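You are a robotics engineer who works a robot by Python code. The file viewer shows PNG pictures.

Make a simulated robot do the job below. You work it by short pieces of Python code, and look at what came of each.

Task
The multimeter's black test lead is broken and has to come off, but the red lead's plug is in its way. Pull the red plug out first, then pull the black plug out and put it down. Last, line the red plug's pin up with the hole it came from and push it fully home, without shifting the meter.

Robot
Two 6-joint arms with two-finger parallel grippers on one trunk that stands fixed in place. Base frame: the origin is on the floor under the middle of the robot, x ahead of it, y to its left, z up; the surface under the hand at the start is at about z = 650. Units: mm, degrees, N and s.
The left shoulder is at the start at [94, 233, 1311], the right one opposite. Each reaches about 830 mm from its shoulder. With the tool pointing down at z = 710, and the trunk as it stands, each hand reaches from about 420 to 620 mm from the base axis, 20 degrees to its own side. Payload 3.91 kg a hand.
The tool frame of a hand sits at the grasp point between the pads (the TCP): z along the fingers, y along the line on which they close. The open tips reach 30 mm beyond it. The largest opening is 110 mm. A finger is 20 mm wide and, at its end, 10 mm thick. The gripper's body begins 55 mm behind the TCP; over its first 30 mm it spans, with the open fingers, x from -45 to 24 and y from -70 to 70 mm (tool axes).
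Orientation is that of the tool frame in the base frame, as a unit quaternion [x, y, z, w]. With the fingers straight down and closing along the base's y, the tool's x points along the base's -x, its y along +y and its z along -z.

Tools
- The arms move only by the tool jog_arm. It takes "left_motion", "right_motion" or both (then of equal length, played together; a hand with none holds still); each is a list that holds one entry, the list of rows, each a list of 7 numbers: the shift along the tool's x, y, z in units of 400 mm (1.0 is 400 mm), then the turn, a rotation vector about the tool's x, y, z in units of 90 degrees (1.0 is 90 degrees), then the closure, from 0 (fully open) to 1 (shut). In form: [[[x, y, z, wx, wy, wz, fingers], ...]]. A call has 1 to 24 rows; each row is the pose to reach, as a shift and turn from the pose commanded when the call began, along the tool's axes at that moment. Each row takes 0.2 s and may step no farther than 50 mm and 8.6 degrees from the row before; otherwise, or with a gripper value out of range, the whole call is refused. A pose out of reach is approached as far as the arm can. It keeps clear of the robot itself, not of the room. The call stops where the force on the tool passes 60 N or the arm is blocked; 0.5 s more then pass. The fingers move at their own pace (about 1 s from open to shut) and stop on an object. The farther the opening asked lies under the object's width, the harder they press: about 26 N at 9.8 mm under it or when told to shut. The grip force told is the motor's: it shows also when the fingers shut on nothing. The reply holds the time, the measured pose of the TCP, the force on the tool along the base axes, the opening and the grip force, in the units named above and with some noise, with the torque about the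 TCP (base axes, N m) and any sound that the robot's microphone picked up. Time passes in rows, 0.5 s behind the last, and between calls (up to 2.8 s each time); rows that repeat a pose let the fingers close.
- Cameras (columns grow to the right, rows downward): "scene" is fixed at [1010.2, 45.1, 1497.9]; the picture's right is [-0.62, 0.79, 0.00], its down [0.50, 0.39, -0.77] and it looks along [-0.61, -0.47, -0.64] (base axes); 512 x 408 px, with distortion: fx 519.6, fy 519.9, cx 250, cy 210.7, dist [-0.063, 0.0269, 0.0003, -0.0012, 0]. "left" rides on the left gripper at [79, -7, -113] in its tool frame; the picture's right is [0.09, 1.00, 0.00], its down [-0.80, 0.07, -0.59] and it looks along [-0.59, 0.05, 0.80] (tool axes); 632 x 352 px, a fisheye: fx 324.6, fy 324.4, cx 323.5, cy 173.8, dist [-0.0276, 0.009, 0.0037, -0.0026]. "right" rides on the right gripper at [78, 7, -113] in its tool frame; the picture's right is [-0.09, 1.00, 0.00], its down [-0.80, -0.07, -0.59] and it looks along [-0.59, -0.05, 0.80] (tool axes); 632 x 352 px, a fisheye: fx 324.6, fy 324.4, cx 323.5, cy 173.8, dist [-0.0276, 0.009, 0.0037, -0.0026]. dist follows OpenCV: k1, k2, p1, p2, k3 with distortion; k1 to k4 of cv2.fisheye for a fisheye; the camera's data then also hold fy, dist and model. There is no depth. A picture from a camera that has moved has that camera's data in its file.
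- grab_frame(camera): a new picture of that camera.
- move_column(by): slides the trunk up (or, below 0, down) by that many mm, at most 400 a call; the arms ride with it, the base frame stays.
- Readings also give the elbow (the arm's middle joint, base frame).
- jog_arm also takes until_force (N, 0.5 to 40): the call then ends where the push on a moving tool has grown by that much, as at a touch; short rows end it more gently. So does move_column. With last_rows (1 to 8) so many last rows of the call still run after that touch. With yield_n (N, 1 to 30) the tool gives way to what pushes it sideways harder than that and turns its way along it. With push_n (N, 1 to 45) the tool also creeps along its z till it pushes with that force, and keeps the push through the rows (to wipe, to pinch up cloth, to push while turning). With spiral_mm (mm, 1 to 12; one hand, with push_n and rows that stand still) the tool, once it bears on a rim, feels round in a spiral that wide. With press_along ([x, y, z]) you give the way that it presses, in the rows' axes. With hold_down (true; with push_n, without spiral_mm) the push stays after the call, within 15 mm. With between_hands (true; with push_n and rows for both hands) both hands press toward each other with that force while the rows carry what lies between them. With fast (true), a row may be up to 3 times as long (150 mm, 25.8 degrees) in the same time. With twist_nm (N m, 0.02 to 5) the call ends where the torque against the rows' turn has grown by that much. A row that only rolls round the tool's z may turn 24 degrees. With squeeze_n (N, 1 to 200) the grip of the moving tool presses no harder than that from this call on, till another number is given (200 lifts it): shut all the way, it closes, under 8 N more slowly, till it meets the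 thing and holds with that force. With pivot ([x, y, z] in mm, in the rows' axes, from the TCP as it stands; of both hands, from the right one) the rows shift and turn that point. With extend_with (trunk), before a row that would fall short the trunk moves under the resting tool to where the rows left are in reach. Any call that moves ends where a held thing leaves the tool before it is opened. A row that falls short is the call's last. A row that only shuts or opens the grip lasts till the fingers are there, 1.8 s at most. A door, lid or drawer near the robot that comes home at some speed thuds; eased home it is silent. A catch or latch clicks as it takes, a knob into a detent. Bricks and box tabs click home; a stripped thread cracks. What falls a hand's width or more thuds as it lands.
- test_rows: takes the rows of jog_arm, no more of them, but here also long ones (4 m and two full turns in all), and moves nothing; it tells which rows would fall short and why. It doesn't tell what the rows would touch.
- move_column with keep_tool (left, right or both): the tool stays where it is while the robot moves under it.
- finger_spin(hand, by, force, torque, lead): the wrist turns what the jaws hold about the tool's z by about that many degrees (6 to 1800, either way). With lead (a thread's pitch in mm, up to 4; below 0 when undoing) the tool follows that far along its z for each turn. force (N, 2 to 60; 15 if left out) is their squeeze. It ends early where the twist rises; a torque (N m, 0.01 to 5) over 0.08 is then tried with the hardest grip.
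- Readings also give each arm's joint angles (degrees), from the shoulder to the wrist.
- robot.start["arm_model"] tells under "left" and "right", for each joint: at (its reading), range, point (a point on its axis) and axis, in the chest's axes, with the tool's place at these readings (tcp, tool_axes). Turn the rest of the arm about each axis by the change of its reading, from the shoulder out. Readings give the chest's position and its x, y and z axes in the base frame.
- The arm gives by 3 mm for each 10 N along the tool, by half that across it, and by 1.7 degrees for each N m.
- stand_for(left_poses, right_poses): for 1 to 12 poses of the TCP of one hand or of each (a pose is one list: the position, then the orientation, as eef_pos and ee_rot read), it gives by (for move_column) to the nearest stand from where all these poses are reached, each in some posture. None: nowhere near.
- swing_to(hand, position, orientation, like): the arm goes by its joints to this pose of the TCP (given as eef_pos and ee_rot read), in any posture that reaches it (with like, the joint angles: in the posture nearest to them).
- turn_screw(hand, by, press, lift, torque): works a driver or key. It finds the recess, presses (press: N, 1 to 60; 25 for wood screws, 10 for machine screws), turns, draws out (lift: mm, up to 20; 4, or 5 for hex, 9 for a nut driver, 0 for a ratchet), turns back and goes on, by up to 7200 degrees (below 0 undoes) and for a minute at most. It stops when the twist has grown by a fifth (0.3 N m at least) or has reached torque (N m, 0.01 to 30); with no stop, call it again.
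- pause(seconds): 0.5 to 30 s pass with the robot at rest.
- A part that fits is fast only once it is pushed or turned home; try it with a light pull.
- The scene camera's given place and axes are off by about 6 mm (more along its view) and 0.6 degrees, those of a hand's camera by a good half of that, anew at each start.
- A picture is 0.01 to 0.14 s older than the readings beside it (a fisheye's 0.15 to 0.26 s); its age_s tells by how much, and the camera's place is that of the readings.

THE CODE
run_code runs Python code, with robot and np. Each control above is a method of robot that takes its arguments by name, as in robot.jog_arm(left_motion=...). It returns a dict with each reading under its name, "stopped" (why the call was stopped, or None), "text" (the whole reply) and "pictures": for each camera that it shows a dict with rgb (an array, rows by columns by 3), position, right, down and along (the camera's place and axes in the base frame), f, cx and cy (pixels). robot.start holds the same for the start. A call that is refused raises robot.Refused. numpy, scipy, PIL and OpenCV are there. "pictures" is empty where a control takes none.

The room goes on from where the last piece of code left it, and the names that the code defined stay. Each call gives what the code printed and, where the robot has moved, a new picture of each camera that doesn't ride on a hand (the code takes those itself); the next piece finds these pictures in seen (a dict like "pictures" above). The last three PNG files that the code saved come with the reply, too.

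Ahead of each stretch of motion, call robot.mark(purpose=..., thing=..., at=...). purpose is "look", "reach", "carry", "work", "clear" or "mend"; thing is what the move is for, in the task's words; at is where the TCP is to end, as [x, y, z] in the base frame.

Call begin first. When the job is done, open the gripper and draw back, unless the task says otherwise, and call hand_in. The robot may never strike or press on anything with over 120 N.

Request:
begin()

```text
The code runs in /workdir/runs/start0.
time_s: 0.0
left_eef_pos: [598.4, -28.3, 1033.9]
left_ee_rot: [-0.001, 1.0, 0.001, 0.0]
left_contact_force: [0.0, 0.0, 0.1]
left_ft_torque: [-0.03, -0.04, 0.01]
left_opening: 109.8
left_grasp_force: 0.1
left_joint angles: [55.6, -18.3, 0.0, 62.3, -5.5, -115.4, 24.2]
left_elbow: [349.5, 87.4, 1117.6]
right_eef_pos: [339.1, -458.0, 1083.6]
right_ee_rot: [0.0, 1.0, -0.001, -0.001]
right_contact_force: [0.5, 0.8, 0.2]
right_ft_torque: [-0.01, 0.01, 0.02]
right_opening: 109.9
right_grasp_force: 0.0
right_joint angles: [-18.2, 105.6, 0.0, 123.7, 93.3, -66.3, 30.9]
right_elbow: [98.1, -569.8, 1392.4]
trunk travel left (down, up): [-798.0, 142.0]
chest position: [4.8, -2.3, 1302.7]
chest axes: [[1.0, 0.0002, -0.0036], [-0.0002, 1.0, 0.0027], [0.0036, -0.0027, 1.0]]
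at 0 s; pictures: scene
```

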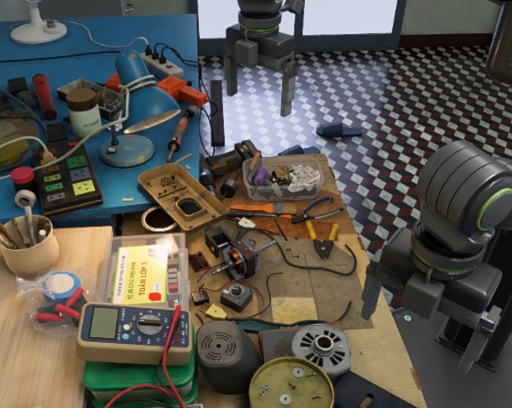

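```python
from PIL import Image
import cv2
print(robot.start.keys())
print(robot.start['arm_model'])
P={}
for c in ['scene','left','right']:
    r=robot.grab_frame(camera=c)
    p=r['pictures'][c]; P[c]=p
    print(c,{k:v for k,v in p.items() if k!='rgb'})
im=Image.fromarray(P['scene']['rgb'])
im.crop((40,260,260,408)).resize((1320,888),Image.BICUBIC).save('a.png')
Image.fromarray(P['left']['rgb']).resize((1264,704),Image.BICUBIC).save('b.png')
im.resize((1536,1224),Image.BICUBIC).save('c.png')
```

```text
dict_keys(['stopped', 'text', 'time_s', 'left_eef_pos', 'left_ee_rot', 'left_contact_force', 'left_ft_torque', 'left_opening', 'left_grasp_force', 'left_joint angles', 'left_elbow', 'right_eef_pos', 'right_ee_rot', 'right_contact_force', 'right_ft_torque', 'right_opening', 'right_grasp_force', 'right_joint angles', 'right_elbow', 'trunk travel left (down, up)', 'chest position', 'chest axes', 'pictures', 'arm_model'])
{'left': {'at': [55.61, -18.31, 0.0, 62.31, -5.51, -115.42, 24.19], 'range': [[-66.0, 170.0], [-23.0, 147.0], [0.0, 0.0], [2.0, 144.0], [-164.0, 164.0], [-115.0, 115.0], [-172.0, 172.0]], 'point': [[75.2, 168.5, 0.0], [89.5, 236.6, 7.2], [162.7, 194.0, -54.8], [344.7, 90.4, -183.5], [428.1, 50.9, -161.0], [590.1, -21.6, -75.1], [590.4, -21.8, -130.1]], 'axis': [[0.0009, -0.9696, -0.2448], [0.562, -0.202, 0.8021], [0.0, 0.0, 0.0], [-0.4453, -0.8911, 0.0876], [-0.8215, 0.3677, -0.4357], [-0.4091, -0.9125, 0.0011], [-0.0061, 0.004, 1.0]], 'slides': [False, False, False, False, False, False, False], 'tcp': [591.3, -22.4, -265.1], 'tool_axes': [[-1.0, -0.0008, -0.0061], [-0.0007, 1.0, -0.004], [0.0061, -0.004, -1.0]]}, 'right': {'at': [-18.21, 105.63, 0.0, 123.68, 93.29, -66.34, 30.89], 'range': [[-66.0, 170.0], [-23.0, 147.0], [0.0, 0.0], [2.0, 144.0], [-164.0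, 164.0], [-115.0, 115.0], [-172.0, 172.0]], 'point': [[75.2, -161.5, 0.9], [69.8, -231.3, 1.9], [70.5, -332.4, 30.3], [91.0, -569.8, 90.7], [174.8, -543.1, 54.9], [330.1, -450.7, -23.8], [330.5, -451.0, -78.8]], 'axis': [[-0.0009, -0.9682, 0.25], [-0.951, 0.0781, 0.2991], [0.0, 0.0, 0.0], [0.3091, 0.2594, 0.915], [0.788, 0.4689, -0.3991], [0.5139, -0.8578, 0.0069], [0.0055, -0.0047, -1.0]], 'slides': [False, False, False, False, False, False, False], 'tcp': [331.2, -451.6, -213.8], 'tool_axes': [[-1.0, -0.0006, -0.0055], [-0.0005, 1.0, -0.0047], [0.0055, -0.0047, -1.0]]}}
scene {'position': array([1010.2,   45.1, 1497.9]), 'right': array([-0.6151,  0.7884,  0.    ]), 'down': array([ 0.5039,  0.3931, -0.7692]), 'along': array([-0.6064, -0.4731, -0.6391]), 'f': 519.6, 'cx': 250.0, 'cy': 210.7, 'fy': 519.9, 'dist': array([-0.063 ,  0.0269,  0.0003, -0.0012,  0.    ]), 'model': 'radial', 'age_s': 0.115}
left {'position': array([ 520.3,  -34.1, 1145.8]), 'right': array([-0.0878,  0.9961,  0.0029]), 'down': array([0.8022, 0.069 , 0.593 ]), 'along': array([ 0.5905,  0.0544, -0.8052]), 'f': 324.6, 'cx': 323.5, 'cy': 173.8, 'fy': 324.4, 'dist': array([-0.0276,  0.009 ,  0.0037, -0.0026]), 'model': 'fisheye', 'age_s': 0.173}
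right {'position': array([ 260.8, -450.8, 1198.6]), 'right': array([0.0893, 0.996 , 0.0016]), 'down': array([ 0.8018, -0.0729,  0.5931]), 'along': array([ 0.5908, -0.0517, -0.8051]), 'f': 324.6, 'cx': 323.5, 'cy': 173.8, 'fy': 324.4, 'dist': array([-0.0276,  0.009 ,  0.0037, -0.0026]), 'model': 'fisheye', 'age_s': 0.186}
at 0 s; pictures: a.png, b.png, c.png
```

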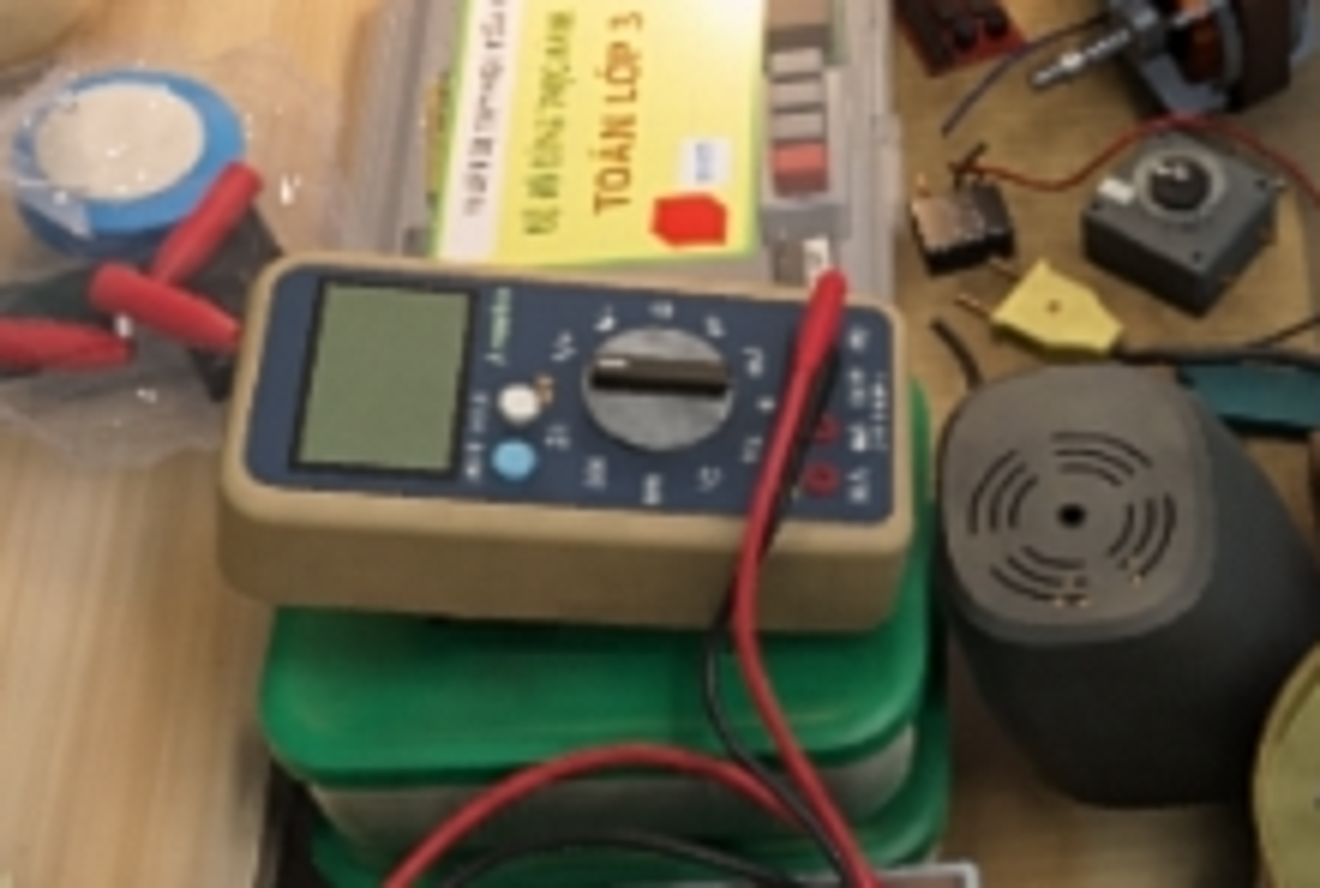

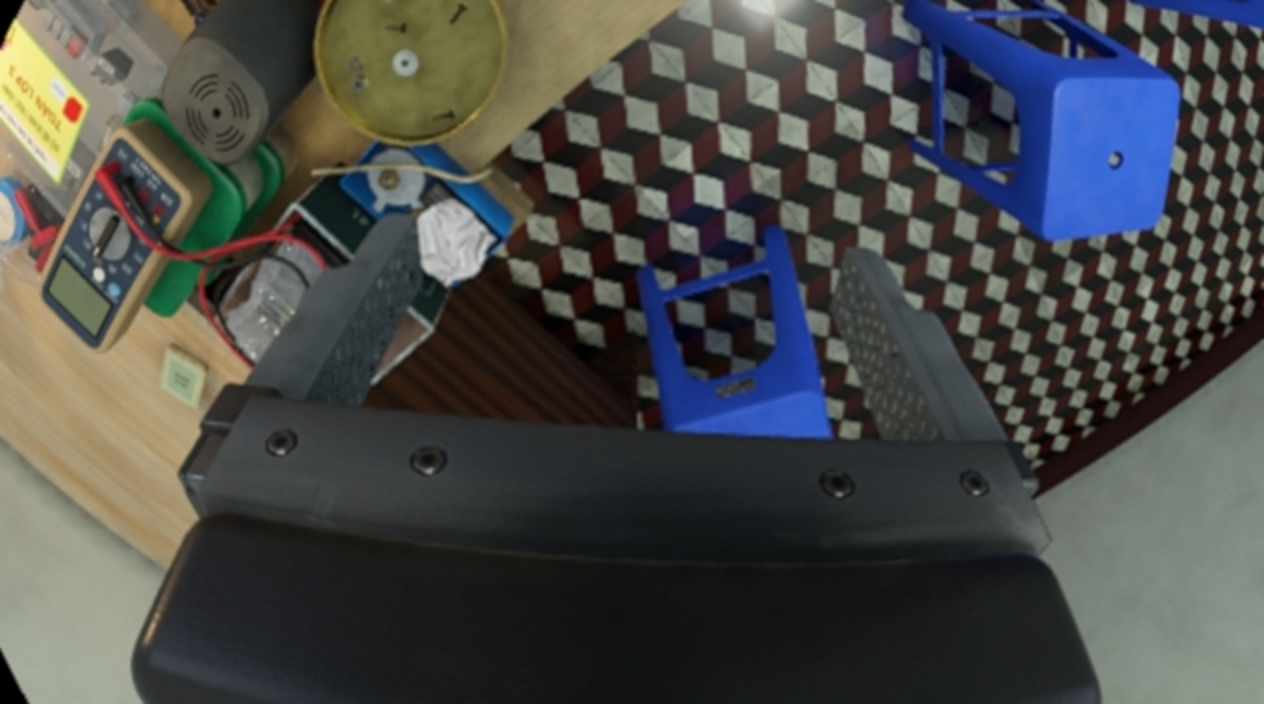

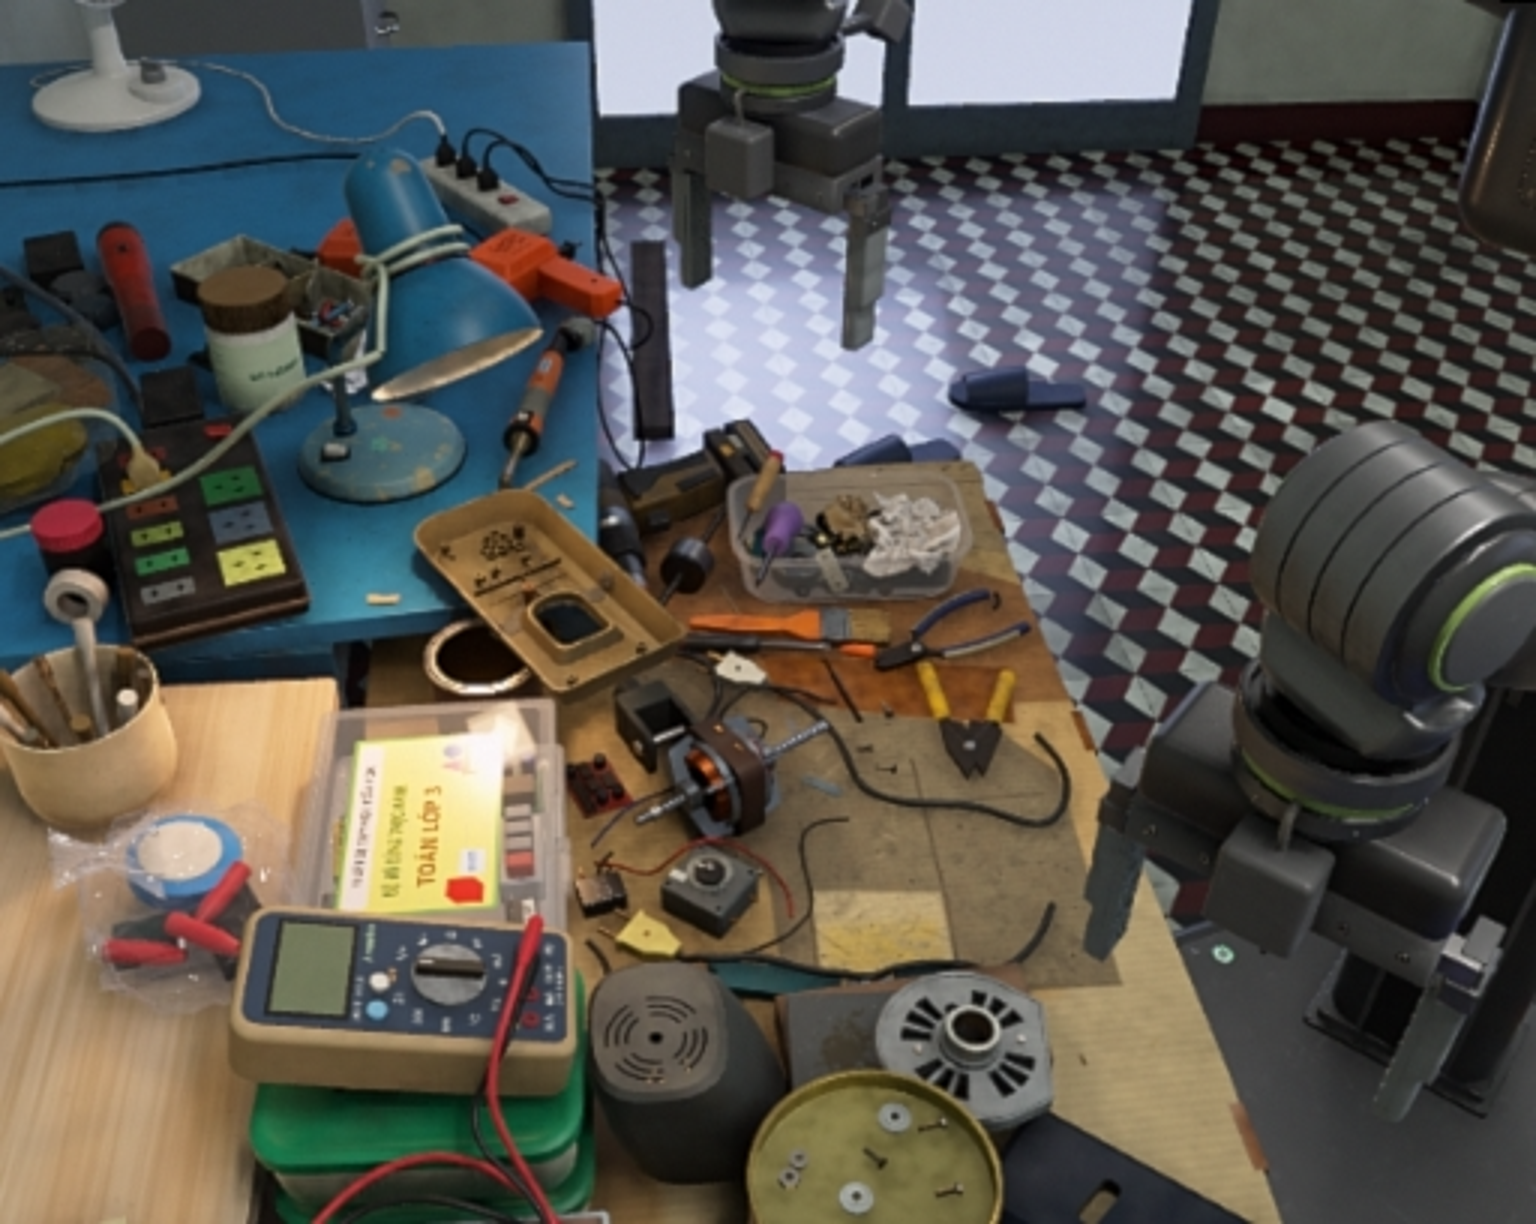

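```python
Image.fromarray(P['left']['rgb']).crop((0,30,240,230)).resize((1440,1200),Image.BICUBIC).save('a.png')
Image.fromarray(P['right']['rgb']).resize((1264,704),Image.BICUBIC).save('b.png')
im.crop((140,290,220,370)).resize((1200,1200),Image.BICUBIC).save('c.png')
```

```text
at 0 s; pictures: a.png, b.png, c.png
```

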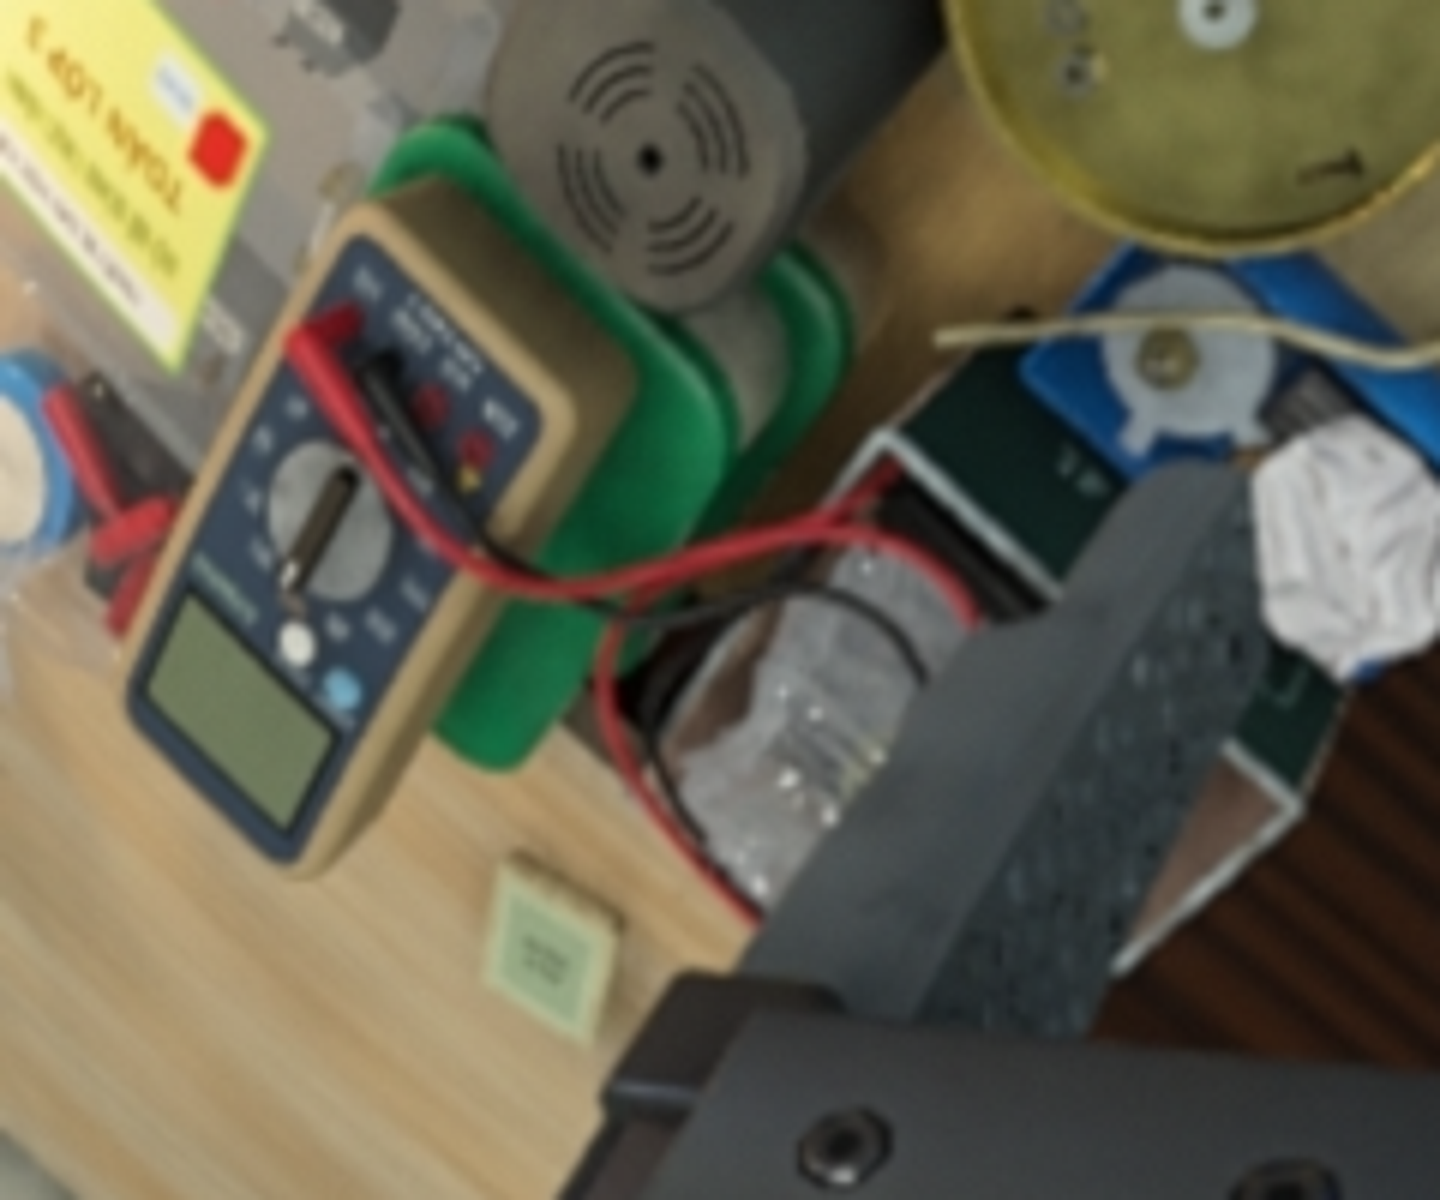

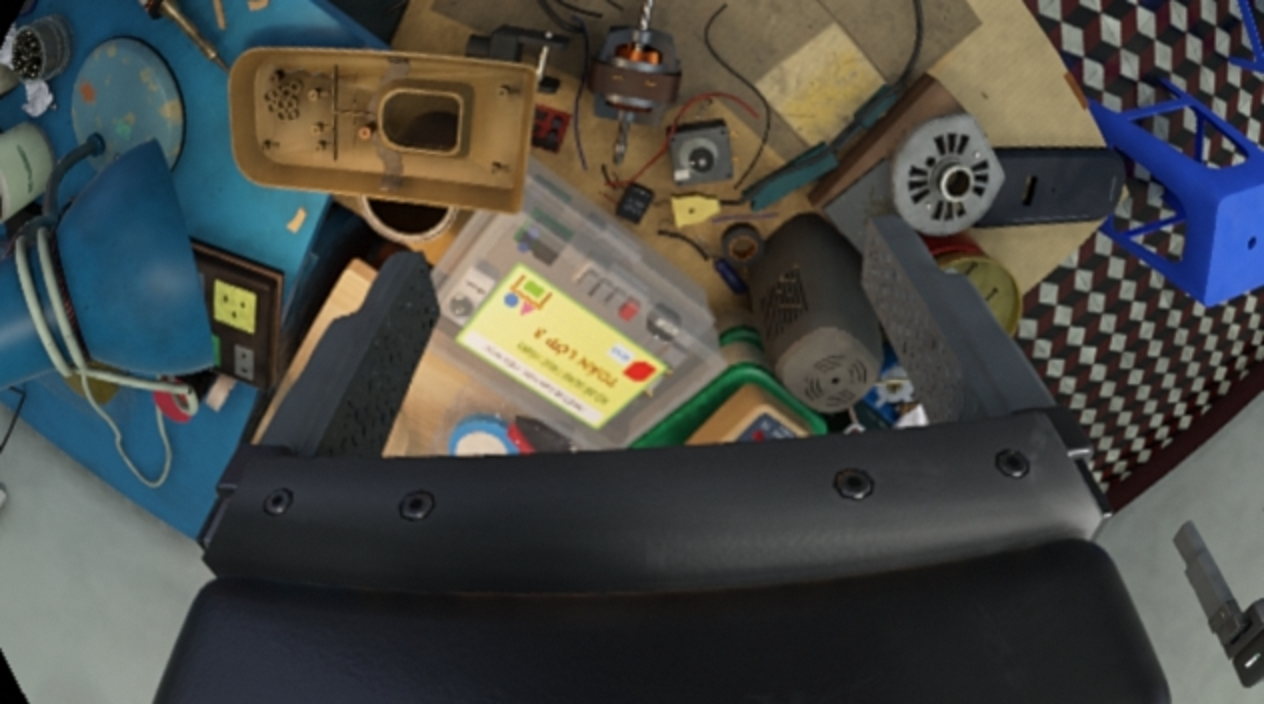

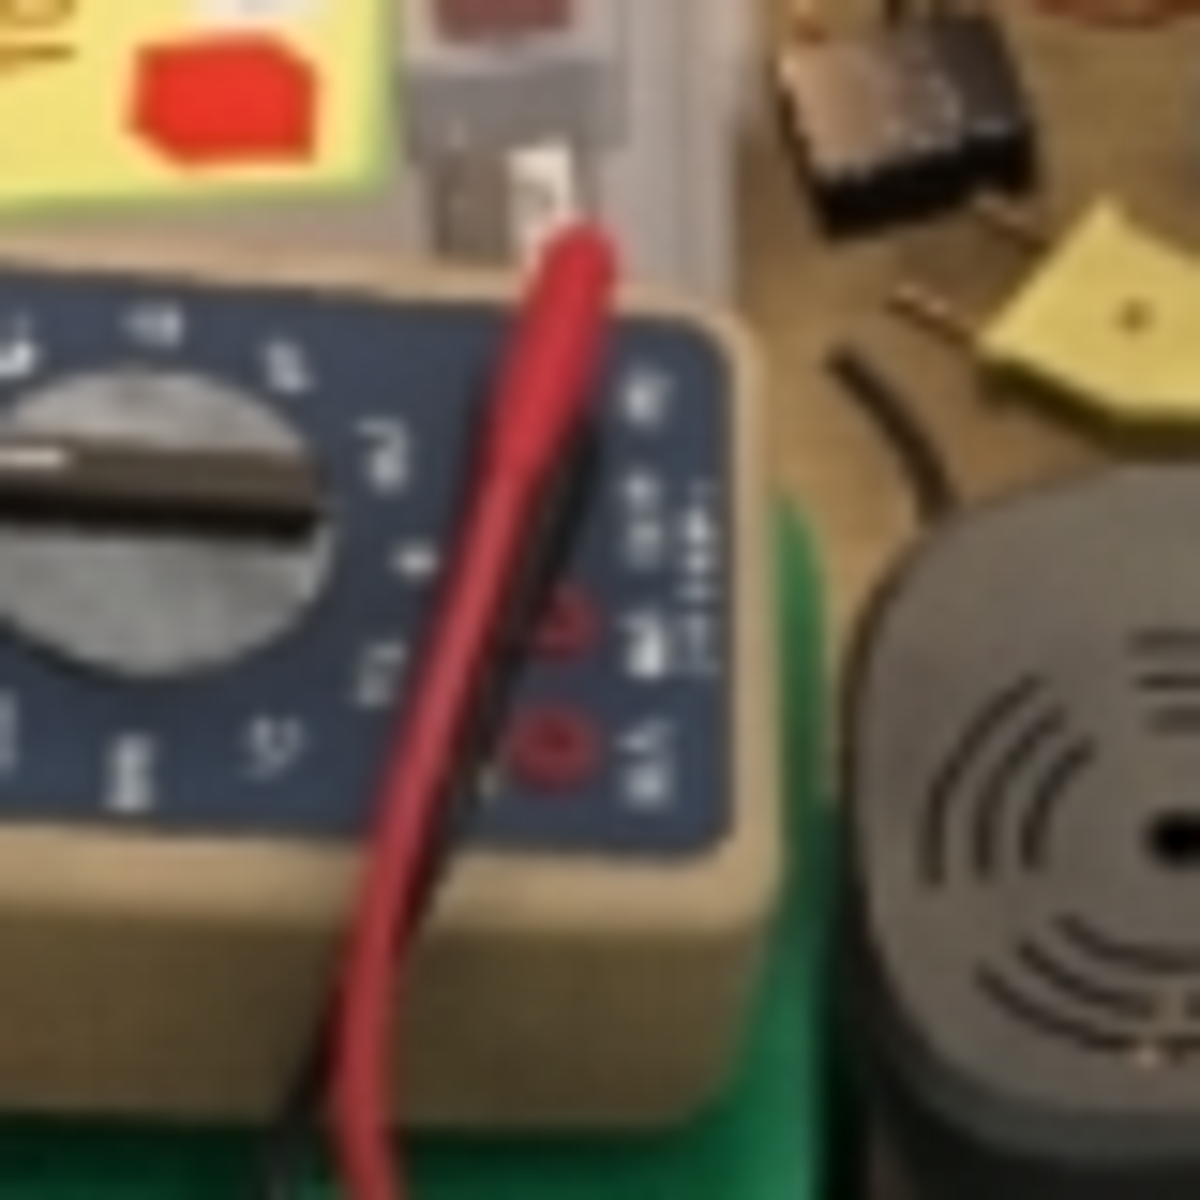

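```python
from scipy.spatial.transform import Rotation as Rot
def K(p): return np.array([[p['f'],0,p['cx']],[0,p.get('fy',p['f']),p['cy']],[0,0,1.]])
def Rc(p): return np.stack([p['right'],p['down'],p['along']],1)
def ray(p,uv):
    a=np.array(uv,float).reshape(1,1,2)
    if p['model']=='fisheye': n=cv2.fisheye.undistortPoints(a,K(p),np.array(p['dist'],float))[0,0]
    else: n=cv2.undistortPoints(a,K(p),np.array(p['dist'],float))[0,0]
    d=Rc(p)@np.array([n[0],n[1],1.]); return np.array(p['position'],float),d/np.linalg.norm(d)
def proj(p,X):
    X=np.array(X,float).reshape(-1,3)
    c=(X-p['position'])@Rc(p)
    if p['model']=='fisheye': u=cv2.fisheye.projectPoints(c.reshape(-1,1,3),np.zeros(3),np.zeros(3),K(p),np.array(p['dist'],float))[0]
    else: u=cv2.projectPoints(c.reshape(-1,1,3),np.zeros(3),np.zeros(3),K(p),np.array(p['dist'],float))[0]
    return u.reshape(-1,2).squeeze()
def tri(*obs):
    A=np.zeros((3,3));b=np.zeros(3);rs=[]
    for p,uv in obs:
        o,d=ray(p,uv);M=np.eye(3)-np.outer(d,d);A+=M;b+=M@o;rs.append((o,M))
    X=np.linalg.solve(A,b)
    return X.round(1),[round(float(np.linalg.norm(M@(X-o))),1) for o,M in rs]
def onz(p,uv,z):
    o,d=ray(p,uv);return (o+d*(z-o[2])/d[2]).round(1)
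def crop(p,box,s,name,pts=None):
    im=Image.fromarray(p['rgb']).crop(box);im=im.resize((int(im.width*s),int(im.height*s)),Image.BICUBIC)
    if pts is not None:
        a=np.array(im)
        for u in np.array(pts).reshape(-1,2):
            cv2.drawMarker(a,(int((u[0]+.5-box[0])*s),int((u[1]+.5-box[1])*s)),(0,255,255),cv2.MARKER_CROSS,12,1)
        im=Image.fromarray(a)
    im.save(name)
def un(box,s,x,y): return (box[0]+x/s-.5,box[1]+y/s-.5)
S=lambda x,y:(P['scene'],un((40,260),6,x,y))
L=lambda x,y:(P['left'],un((0,30),6,x,y))
for n,a,b in [('blue btn',(514,459),(343,691)),('white btn',(519,402),(296,644)),('10A',(821,480),(477,447)),('mA',(823,428),(430,405)),('red top',(831,280),(298,340)),
 ('disp TL',(298,466),(285,828)),('disp TR',(326,283),(148,686)),('disp BL',(449,470),(333,738)),('disp BR',(470,293),(194,597)),('spk',(1072,514),(650,158)),('redlabel',(688,220),(218,150))]:
    print(n,tri(S(*a),L(*b)))
```

```text
blue btn (array([ 736.1, -419.2,  824.2]), [0.6, 0.6])
white btn (array([ 722.5, -432.4,  824.1]), [0.6, 0.6])
10A (array([ 680. , -364.4,  802.1]), [1.0, 1.0])
mA (array([ 667.8, -375.3,  803.7]), [1.2, 1.2])
red top (array([ 640.4, -395.7,  824.7]), [0.8, 0.8])
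disp TL (array([ 775.7, -456.8,  832.3]), [1.0, 1.0])
disp TR (array([ 731.9, -498.6,  832.1]), [0.1, 0.1])
disp BL (array([ 749.7, -428.8,  825.8]), [0.5, 0.5])
disp BR (array([ 707.3, -468.5,  826.7]), [0.2, 0.2])
spk (array([ 624.9, -324.7,  760.6]), [1.1, 1.1])
redlabel (array([ 609.1, -497.7,  749.5]), [1.3, 1.3])
at 0 s; pictures: none, as the robot has not moved
```

```python
def grab(c,n=6):
    ps=[robot.grab_frame(camera=c)['pictures'][c] for i in range(n)]
    p=dict(ps[-1]);p['rgb']=np.mean([q['rgb'].astype(float) for q in ps],0).round().astype(np.uint8)
    for k in ['position','right','down','along']: p[k]=np.mean([q[k] for q in ps],0)
    return p
P0={c:grab(c) for c in ['scene','left','right']}
def frame(z,xh):
    z=np.array(z,float);z/=np.linalg.norm(z);x=np.array(xh,float);x-=z*(x@z);x/=np.linalg.norm(x)
    return np.stack([x,np.cross(z,x),z],1)
def quat(R): return Rot.from_matrix(R).as_quat().tolist()
n0=np.array([-.14,.15,.98])
R0=frame(-n0,[-np.cos(.5),-np.sin(.5),0])
r=robot.stand_for(right_poses=[[640,-392,840]+quat(R0)]);print(r['text'])
r=robot.stand_for(left_poses=[[655,-382,835]+quat(R0)]);print(r['text'])
for el in [10,20,30,45]:
    e=np.radians(el)
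    Rl=frame([.69*np.cos(e),-.72*np.cos(e),-np.sin(e)],[0,0,1])
    print(el,robot.stand_for(left_poses=[list(np.array([660,-380,815])-25*Rl[:,2])+quat(Rl)])['text'])
for n,a,b in [('red relief end',(800,370),(352,425)),('red at edge',(752,540),(450,555)),('green corner',(300,770),(500,770)),('carton corner',(975,868),(888,432)),('dial tip',(597,365),(291,580))]:
    print(n,tri(S(*a),L(*b)))
crop(P0['left'],(0,30,280,260),5,'a.png')
crop(P0['scene'],(40,260,260,408),6,'b.png')
print(robot.grab_frame(camera='scene')['text'])
```

```text
by: -200.0
by: None
10 by: None
20 by: None
30 by: None
45 by: None
red relief end (array([ 664.7, -385.6,  820.3]), [2.9, 2.9])
red at edge (array([ 704.9, -367.7,  809.9]), [7.4, 7.4])
green corner (array([ 810.2, -440. ,  752.1]), [3.2, 3.2])
carton corner (array([ 711.6, -286.1,  729.3]), [0.7, 0.7])
dial tip (array([ 702.4, -422.9,  826.7]), [0.3, 0.3])
taken
at 0 s; pictures: scene, a.png, b.png
```

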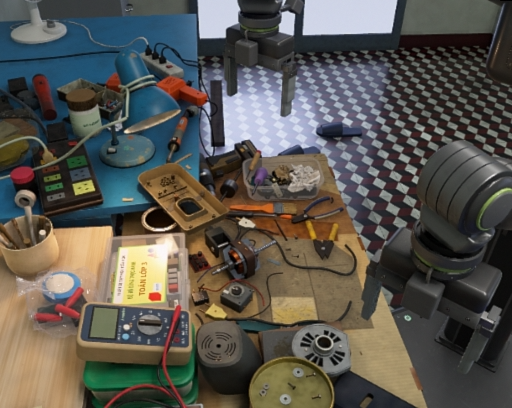

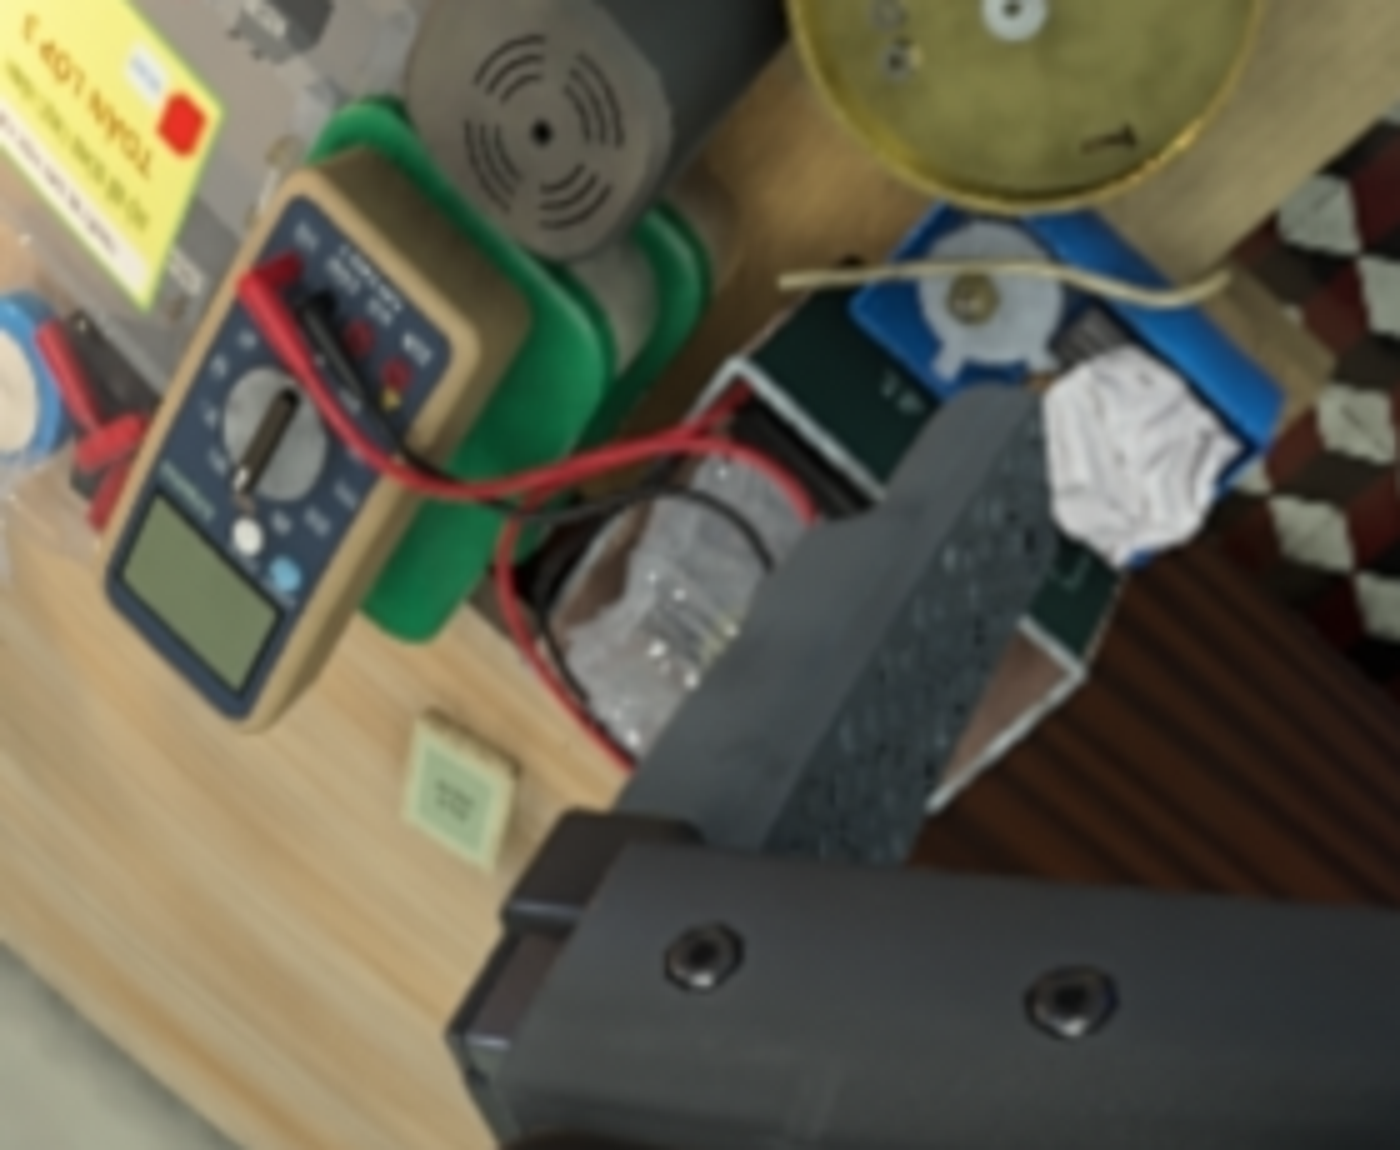

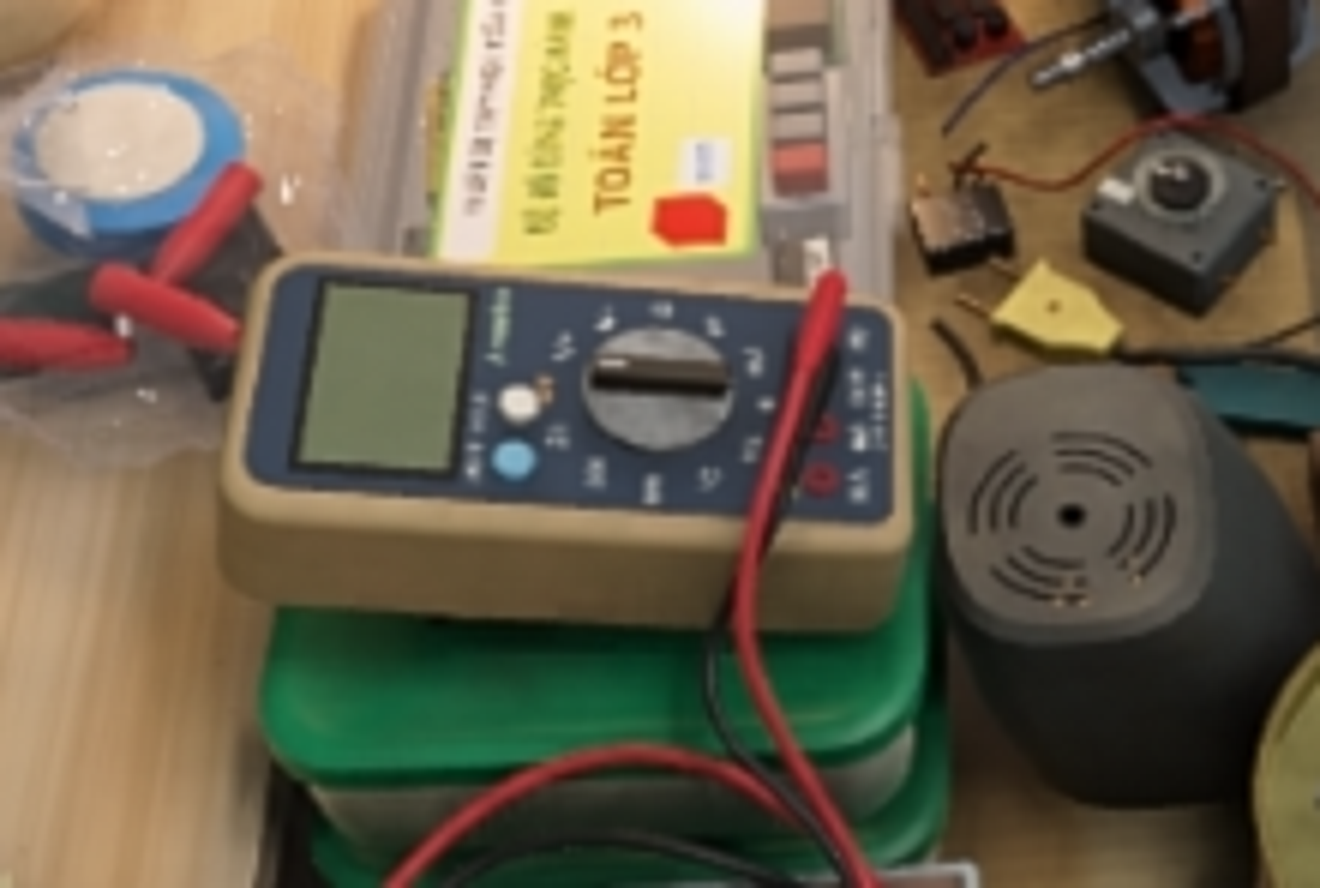

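```python
from scipy.optimize import least_squares
AM=robot.start['arm_model']
CH=np.array(robot.start['chest position']);CA=np.array(robot.start['chest axes']).T
def fk(h,q,dz=0):
    m=AM[h];R=np.eye(3);t=np.zeros(3);pts=[]
    for i in range(7):
        p=np.array(m['point'][i]);a=np.array(m['axis'][i]);pts.append(R@p+t)
        Ri=Rot.from_rotvec(a*np.radians(q[i]-m['at'][i])).as_matrix()
        t=R@(p-Ri@p)+t;R=R@Ri
    c=CH+[0,0,dz]
    return CA@(R@np.array(m['tcp'])+t)+c,CA@R@np.array(m['tool_axes']).T,np.array(pts)@CA.T+c
idx=[0,1,3,4,5,6]
def ik(h,p,R,dz,q0):
    rg=np.array(AM[h]['range'])[idx]
    def f(x):
        q=np.zeros(7);q[idx]=x;pp,RR,_=fk(h,q,dz)
        return np.r_[pp-p,200*Rot.from_matrix(RR@R.T).as_rotvec()]
    x0=np.clip(np.array(q0,float)[idx],rg[:,0]+.1,rg[:,1]-.1)
    s=least_squares(f,x0,bounds=(rg[:,0],rg[:,1]),max_nfev=60)
    q=np.zeros(7);q[idx]=s.x
    return q.round(1),round(float(np.linalg.norm(s.fun)),1)
qL=robot.start['left_joint angles'];qR=robot.start['right_joint angles']
print(fk('left',qL)[:2],fk('right',qR)[0])
for dz in [0,-50,-100,-150,-200,-250,-300]:
    q,e=ik('right',np.array([640,-392,840]),R0,dz,qR);q2,e2=ik('right',np.array([640,-392,840])+80*n0,R0,dz,qR)
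    print(dz,q,e,fk('right',q,dz)[2][3].round(),'|',q2,e2)
```

```text
(array([ 595.19258479,  -23.79848289, 1035.2692527 ]), array([[-1.00002159, -0.00118129,  0.00246605],
       [-0.00125065,  1.00001023, -0.00140877],
       [-0.00246692, -0.00140809, -1.0000327 ]])) [ 335.37646222 -452.97485559 1086.42452322]
0 [ 39.4  20.1   0.   44.9  10.8 -76.8 -33. ] 0.0 [ 328. -330. 1067.] | [ 36.9  21.9   0.   64.8  12.2 -94.1 -30.4] 0.0
-50 [ 38.8  21.8   0.   55.4  12.  -86.7 -32.1] 0.0 [ 324. -341. 1018.] | [  38.9   23.9    0.    70.6   14.1 -101.9  -29.6] 0.0
-100 [ 39.8  23.7   0.   62.8  13.6 -95.2 -31.4] 0.0 [ 328. -350.  976.] | [  41.8   25.9    0.    74.7   16.1 -108.9  -28.8] 0.0
-150 [  41.9   25.7    0.    68.1   15.4 -102.7  -30.6] 0.0 [ 336. -359.  940.] | [  45.5   28.     0.    77.3   18.2 -115.   -28.2] 1.2
-200 [  45.1   27.7    0.    71.6   17.2 -109.4  -30. ] 0.0 [ 348. -367.  909.] | [  48.5   31.     0.    78.4   22.4 -115.   -27.5] 22.6
-250 [  49.    29.7    0.    73.6   19.  -115.   -29.6] 1.5 [ 361. -373.  882.] | [  51.8   34.1    0.    79.1   27.2 -115.   -26.6] 41.6
-300 [  52.5   32.3    0.    73.7   22.4 -115.   -29.5] 22.0 [ 370. -383.  855.] | [-30.1 147.    0.   99.9 160.1 -24.8 -45. ] 137.3
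at 0 s; pictures: none, as the robot has not moved
```

```python
CMD={h:[np.array(robot.start[h+'_eef_pos'],float),Rot.from_quat(robot.start[h+'_ee_rot']).as_matrix(),0.] for h in ['left','right']}
def row(h,p,R,g):
    p0,R0_,_=CMD[h]
    return (list(R0_.T@(np.array(p)-p0)/400)+list(Rot.from_matrix(R0_.T@R).as_rotvec()/(np.pi/2))+[float(g)])
def test(h,poses):
    return robot.test_rows(**{h+'_motion':[[ [float(x) for x in row(h,p,R,0)] for p,R in poses]]})['text']
g=np.array([640,-392,840.])
print(test('right',[(g+120*n0,R0),(g+80*n0,R0),(g+40*n0,R0),(g,R0),(g+[15,12,-12],R0)]))
for d in [0,40,80,120]:
    print(d,robot.stand_for(right_poses=[list(g+d*n0)+quat(R0)])['text'])
```

```text
right hand would fall short: row 1 (row 1: joint 5 at its end (1 is at the shoulder); short by 219.0 mm and 21.0 degrees; another posture of the arm reaches the last pose; with extend_with the robot looks for a place from which the rows are in reach)
0 by: -200.0
40 by: -200.0
80 by: -100.0
120 by: -100.0
at 0 s; pictures: scene
```

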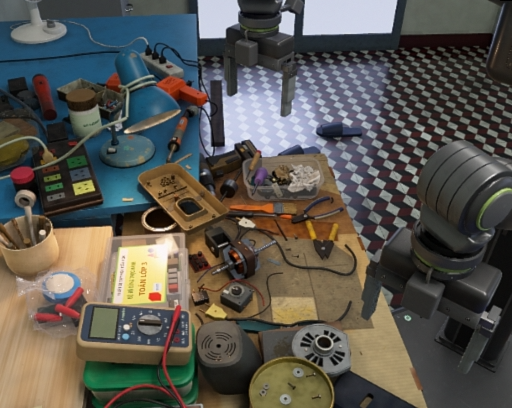

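```python
from scipy.spatial.transform import Slerp
def trace(h,a,b,dz,q,n=10,pr=True):
    sl=Slerp([0,1],Rot.from_matrix([a[1],b[1]]))
    for t in np.linspace(0,1,n+1):
        p=a[0]+(b[0]-a[0])*t;q,e=ik(h,p,sl(t).as_matrix(),dz,q)
        if pr: print(round(t,2),p.round(),q,e,fk(h,q,dz)[2][3].round())
    return q
q=trace('right',CMD['right'],(g+120*n0,R0),0,qR)
print()
q=trace('right',CMD['right'],(g+70*n0,R0),0,qR)
```

```text
0.0 [ 339. -458. 1084.] [-12.8  97.9   0.  122.5  90.1 -75.3  30.2] 0.0 [  87. -581. 1348.]
0.1 [ 368. -450. 1071.] [  2.4  76.    0.  120.2  77.8 -99.2  27.1] 0.0 [ 108. -573. 1219.]
0.2 [ 396. -441. 1058.] [   9.6   64.1    0.   116.9   68.3 -109.7   21.4] 0.0 [ 140. -547. 1157.]
0.3 [ 424. -433. 1046.] [  14.3   55.4    0.   113.2   59.2 -115.    14.5] 1.2 [ 169. -518. 1117.]
0.4 [ 453. -424. 1033.] [  17.    49.6    0.   109.3   52.  -115.     7.3] 7.6 [ 188. -496. 1095.]
0.5 [ 481. -416. 1021.] [  20.1   43.6    0.   104.6   43.9 -115.    -0.2] 10.1 [ 210. -469. 1075.]
0.6 [ 510. -408. 1008.] [  23.8   37.7    0.    99.1   35.3 -115.    -7.7] 7.8 [ 235. -439. 1062.]
0.7 [ 538. -399.  995.] [  27.9   32.3    0.    92.9   27.  -115.   -14.6] 0.2 [ 262. -408. 1056.]
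0.8 [ 566. -391.  983.] [  30.9   28.7    0.    86.5   21.5 -111.3  -20.2] 0.0 [ 280. -387. 1055.]
0.9 [ 595. -382.  970.] [  34.    25.6    0.    79.5   17.  -106.8  -25. ] 0.0 [ 298. -367. 1058.]
1.0 [ 623. -374.  958.] [  37.4   22.9    0.    71.7   13.3 -101.4  -29.2] 0.0 [ 317. -348. 1065.]

0.0 [ 339. -458. 1084.] [-12.8  97.9   0.  122.5  90.1 -75.3  30.2] 0.0 [  87. -581. 1348.]
0.1 [ 368. -450. 1066.] [  2.3  75.    0.  119.8  76.7 -99.5  26.6] 0.0 [ 108. -572. 1213.]
0.2 [ 397. -443. 1049.] [   9.    62.7    0.   116.1   66.4 -109.4   20.2] 0.0 [ 139. -543. 1148.]
0.3 [ 426. -435. 1031.] [  13.6   53.4    0.   111.7   56.3 -114.5   12.4] 0.0 [ 168. -512. 1107.]
0.4 [ 456. -427. 1014.] [  16.6   46.7    0.   107.    47.6 -115.     4.5] 3.1 [ 189. -484. 1081.]
0.5 [ 485. -420.  996.] [  20.1   40.2    0.   101.4   38.5 -115.    -3.5] 1.9 [ 213. -453. 1062.]
0.6 [ 514. -412.  979.] [  23.3   34.9    0.    95.2   30.6 -113.3  -10.7] 0.0 [ 235. -425. 1051.]
0.7 [ 543. -404.  961.] [  26.3   30.7    0.    88.5   24.4 -109.5  -16.9] 0.0 [ 255. -401. 1046.]
0.8 [ 572. -397.  944.] [  29.5   27.1    0.    81.    19.3 -104.7  -22.2] 0.0 [ 274. -379. 1046.]
0.9 [ 601. -389.  926.] [ 32.9  24.2   0.   72.6  15.3 -98.9 -26.8] 0.0 [ 294. -360. 1050.]
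1.0 [ 630. -382.  909.] [ 37.   21.7   0.   62.8  12.  -92.2 -30.7] 0.0 [ 315. -342. 1060.]
at 0 s; pictures: none, as the robot has not moved
```

```python
def iktip(h,p,dz,q0,zdir=None,w=0):
    rg=np.array(AM[h]['range'])[idx]
    def f(x):
        q=np.zeros(7);q[idx]=x;pp,RR,_=fk(h,q,dz)
        return np.r_[pp+25*RR[:,2]-p,(w*(RR[:,2]-zdir) if zdir is not None else [])]
    s=least_squares(f,np.clip(np.array(q0,float)[idx],rg[:,0]+.1,rg[:,1]-.1),bounds=(rg[:,0],rg[:,1]),max_nfev=80)
    q=np.zeros(7);q[idx]=s.x
    return q.round(1),round(float(np.linalg.norm(s.fun[:3])),1)
for tgt in [(675,-340,800),(620,-390,800),(650,-300,860),(650,-250,880),(650,-200,900)]:
  for dz in [0,-100,-200,-300,-400]:
    q,e=iktip('left',np.array(tgt),dz,[55,-18,0,50,0,-20,0]);pp,RR,J=fk('left',q,dz)
    print(tgt,dz,q,e,RR[:,2].round(2))
```

```text
(675, -340, 800) 0 [ 55.6 -23.    0.    5.6  80.8 -23.2 169.1] 124.4 [ 0.43 -0.78 -0.46]
(675, -340, 800) -100 [ 63.  -23.    0.    5.3  82.7 -28.3 156.2] 81.7 [ 0.38 -0.84 -0.39]
(675, -340, 800) -200 [ 71.4 -23.    0.    5.1  83.8 -32.6 100.9] 46.2 [ 0.33 -0.89 -0.32]
(675, -340, 800) -300 [ 80.4 -23.    0.    5.   84.3 -34.8 146.1] 16.6 [ 0.31 -0.91 -0.27]
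(675, -340, 800) -400 [  84.1  -23.     0.    20.    57.7  -40.4 -172. ] 0.0 [ 0.32 -0.89 -0.33]
(620, -390, 800) 0 [ 54.3 -23.    0.    5.   84.1 -34.2   2.3] 146.9 [ 0.27 -0.87 -0.4 ]
(620, -390, 800) -100 [ 62.3 -23.    0.    4.7  85.4 -40.7  69.1] 110.4 [ 0.19 -0.93 -0.33]
(620, -390, 800) -200 [  71.5  -23.     0.     4.4   86.2  -46.  -161.6] 80.3 [ 0.11 -0.95 -0.28]
(620, -390, 800) -300 [ 81.5 -23.    0.    4.2  86.6 -49.4 170.3] 54.0 [ 0.06 -0.97 -0.25]
(620, -390, 800) -400 [ 91.7 -23.    0.    4.2  86.6 -49.5 -19.1] 29.2 [ 0.06 -0.97 -0.24]
(650, -300, 860) 0 [ 58.2 -23.    0.    5.5  81.9 -25.9 145.4] 55.5 [ 0.4  -0.81 -0.43]
(650, -300, 860) -100 [ 66.3 -23.    0.    5.1  83.7 -32.  152.6] 16.2 [ 0.33 -0.87 -0.35]
(650, -300, 860) -200 [ 62.7 -22.8   0.   27.7  64.8 -43.3 107.6] 0.1 [ 0.26 -0.93 -0.28]
(650, -300, 860) -300 [ 84.6 -19.2   0.   17.6  58.5 -59.  -40.9] 0.0 [ 0.09 -0.86 -0.51]
(650, -300, 860) -400 [  66.6  -21.8    0.    48.4   68.4  -47.4 -125.5] 0.0 [ 0.24 -0.97  0.01]
(650, -250, 880) 0 [ 58.5 -23.    0.    5.8  79.4 -20.5 134.5] 7.4 [ 0.47 -0.75 -0.46]
(650, -250, 880) -100 [ 49.2 -21.1   0.   31.4  76.  -38.6  72.6] 0.0 [ 0.38 -0.91 -0.19]
(650, -250, 880) -200 [ 52.2 -21.4   0.   50.6  50.8 -53.7 156.9] 0.0 [ 0.29 -0.91 -0.29]
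(650, -250, 880) -300 [  57.8  -19.5    0.    56.5   56.9  -58.2 -169.7] 0.0 [ 0.24 -0.96 -0.18]
(650, -250, 880) -400 [  56.6  -21.5    0.    61.9   73.3  -44.5 -164.5] 0.0 [ 0.31 -0.93  0.21]
(650, -200, 900) 0 [ 36.5 -22.3   0.   33.8  93.9 -23.1  52.3] 0.0 [ 0.65 -0.74 -0.17]
(650, -200, 900) -100 [ 35.1 -21.6   0.   45.9  96.8 -35.6  76.3] 0.0 [ 0.56 -0.82  0.1 ]
(650, -200, 900) -200 [ 40.  -20.7   0.   65.   60.  -48.8 149.7] 0.0 [ 0.42 -0.91 -0.05]
(650, -200, 900) -300 [ 43.8 -20.3   0.   65.7  81.5 -45.2  79.2] 0.0 [ 0.38 -0.89  0.26]
(650, -200, 900) -400 [  50.5  -20.5    0.    72.6   73.5  -42.2 -135.2] 0.0 [ 0.39 -0.87  0.32]
at 0 s; pictures: none, as the robot has not moved
```

```python
n0=n0/np.linalg.norm(n0)
pt=g+65*n0+[0,0,120]
q,e=ik('right',pt,R0,0,[42,26,0,75,16,-109,-29]);print(q,e)
for t in np.linspace(0,1,6):
    pp,RR,J=fk('right',np.array(qR)*(1-t)+q*t);print(pp.round(),RR[:,2].round(2))
robot.mark(purpose='reach',thing='red plug',at=[float(x) for x in g])
r=robot.swing_to(hand='right',position=[float(x) for x in pt],orientation=quat(R0),like=[float(x) for x in q])
print(r['text'])
P1=grab('right')
crop(P1,(0,0,632,352),2,'a.png')
crop(P1,(200,0,480,230),5,'b.png')
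```

```text
[  42.5   26.3    0.    74.2   16.3 -109.2  -29. ] 0.0
[ 335. -453. 1086.] [ 0. -0. -1.]
[ 405. -508. 1088.] [ 0.22 -0.08 -0.97]
[ 464. -542. 1074.] [ 0.32 -0.15 -0.93]
[ 521. -537. 1048.] [ 0.32 -0.18 -0.93]
[ 580. -482. 1025.] [ 0.25 -0.16 -0.95]
[ 631. -382. 1023.] [ 0.14 -0.15 -0.98]
time_s: 3.9
left_eef_pos: [598.7, -28.7, 1034.1]
left_ee_rot: [-0.001, 1.0, 0.001, 0.0]
left_contact_force: [-1.7, -0.1, 0.7]
left_ft_torque: [0.02, 0.02, 0.0]
left_opening: 109.8
left_grasp_force: 0.0
left_joint angles: [55.6, -18.5, 0.0, 62.5, -5.8, -115.6, 24.3]
left_elbow: [349.1, 88.3, 1118.8]
right_eef_pos: [630.7, -381.1, 1023.4]
right_ee_rot: [-0.246, 0.964, -0.091, 0.05]
right_contact_force: [-0.1, -0.3, 0.3]
right_ft_torque: [0.02, 0.0, -0.02]
right_opening: 109.9
right_grasp_force: 0.1
right_joint angles: [41.8, 26.3, 0.0, 76.5, 16.5, -110.3, -28.1]
right_elbow: [337.1, -363.6, 1090.5]
trunk travel left (down, up): [-798.0, 142.0]
chest position: [7.1, -2.5, 1304.1]
chest axes: [[1.0, 0.0, -0.005], [0.0, 1.0, 0.0018], [0.005, -0.0018, 1.0]]
at 4 s; pictures: scene, a.png, b.png
```

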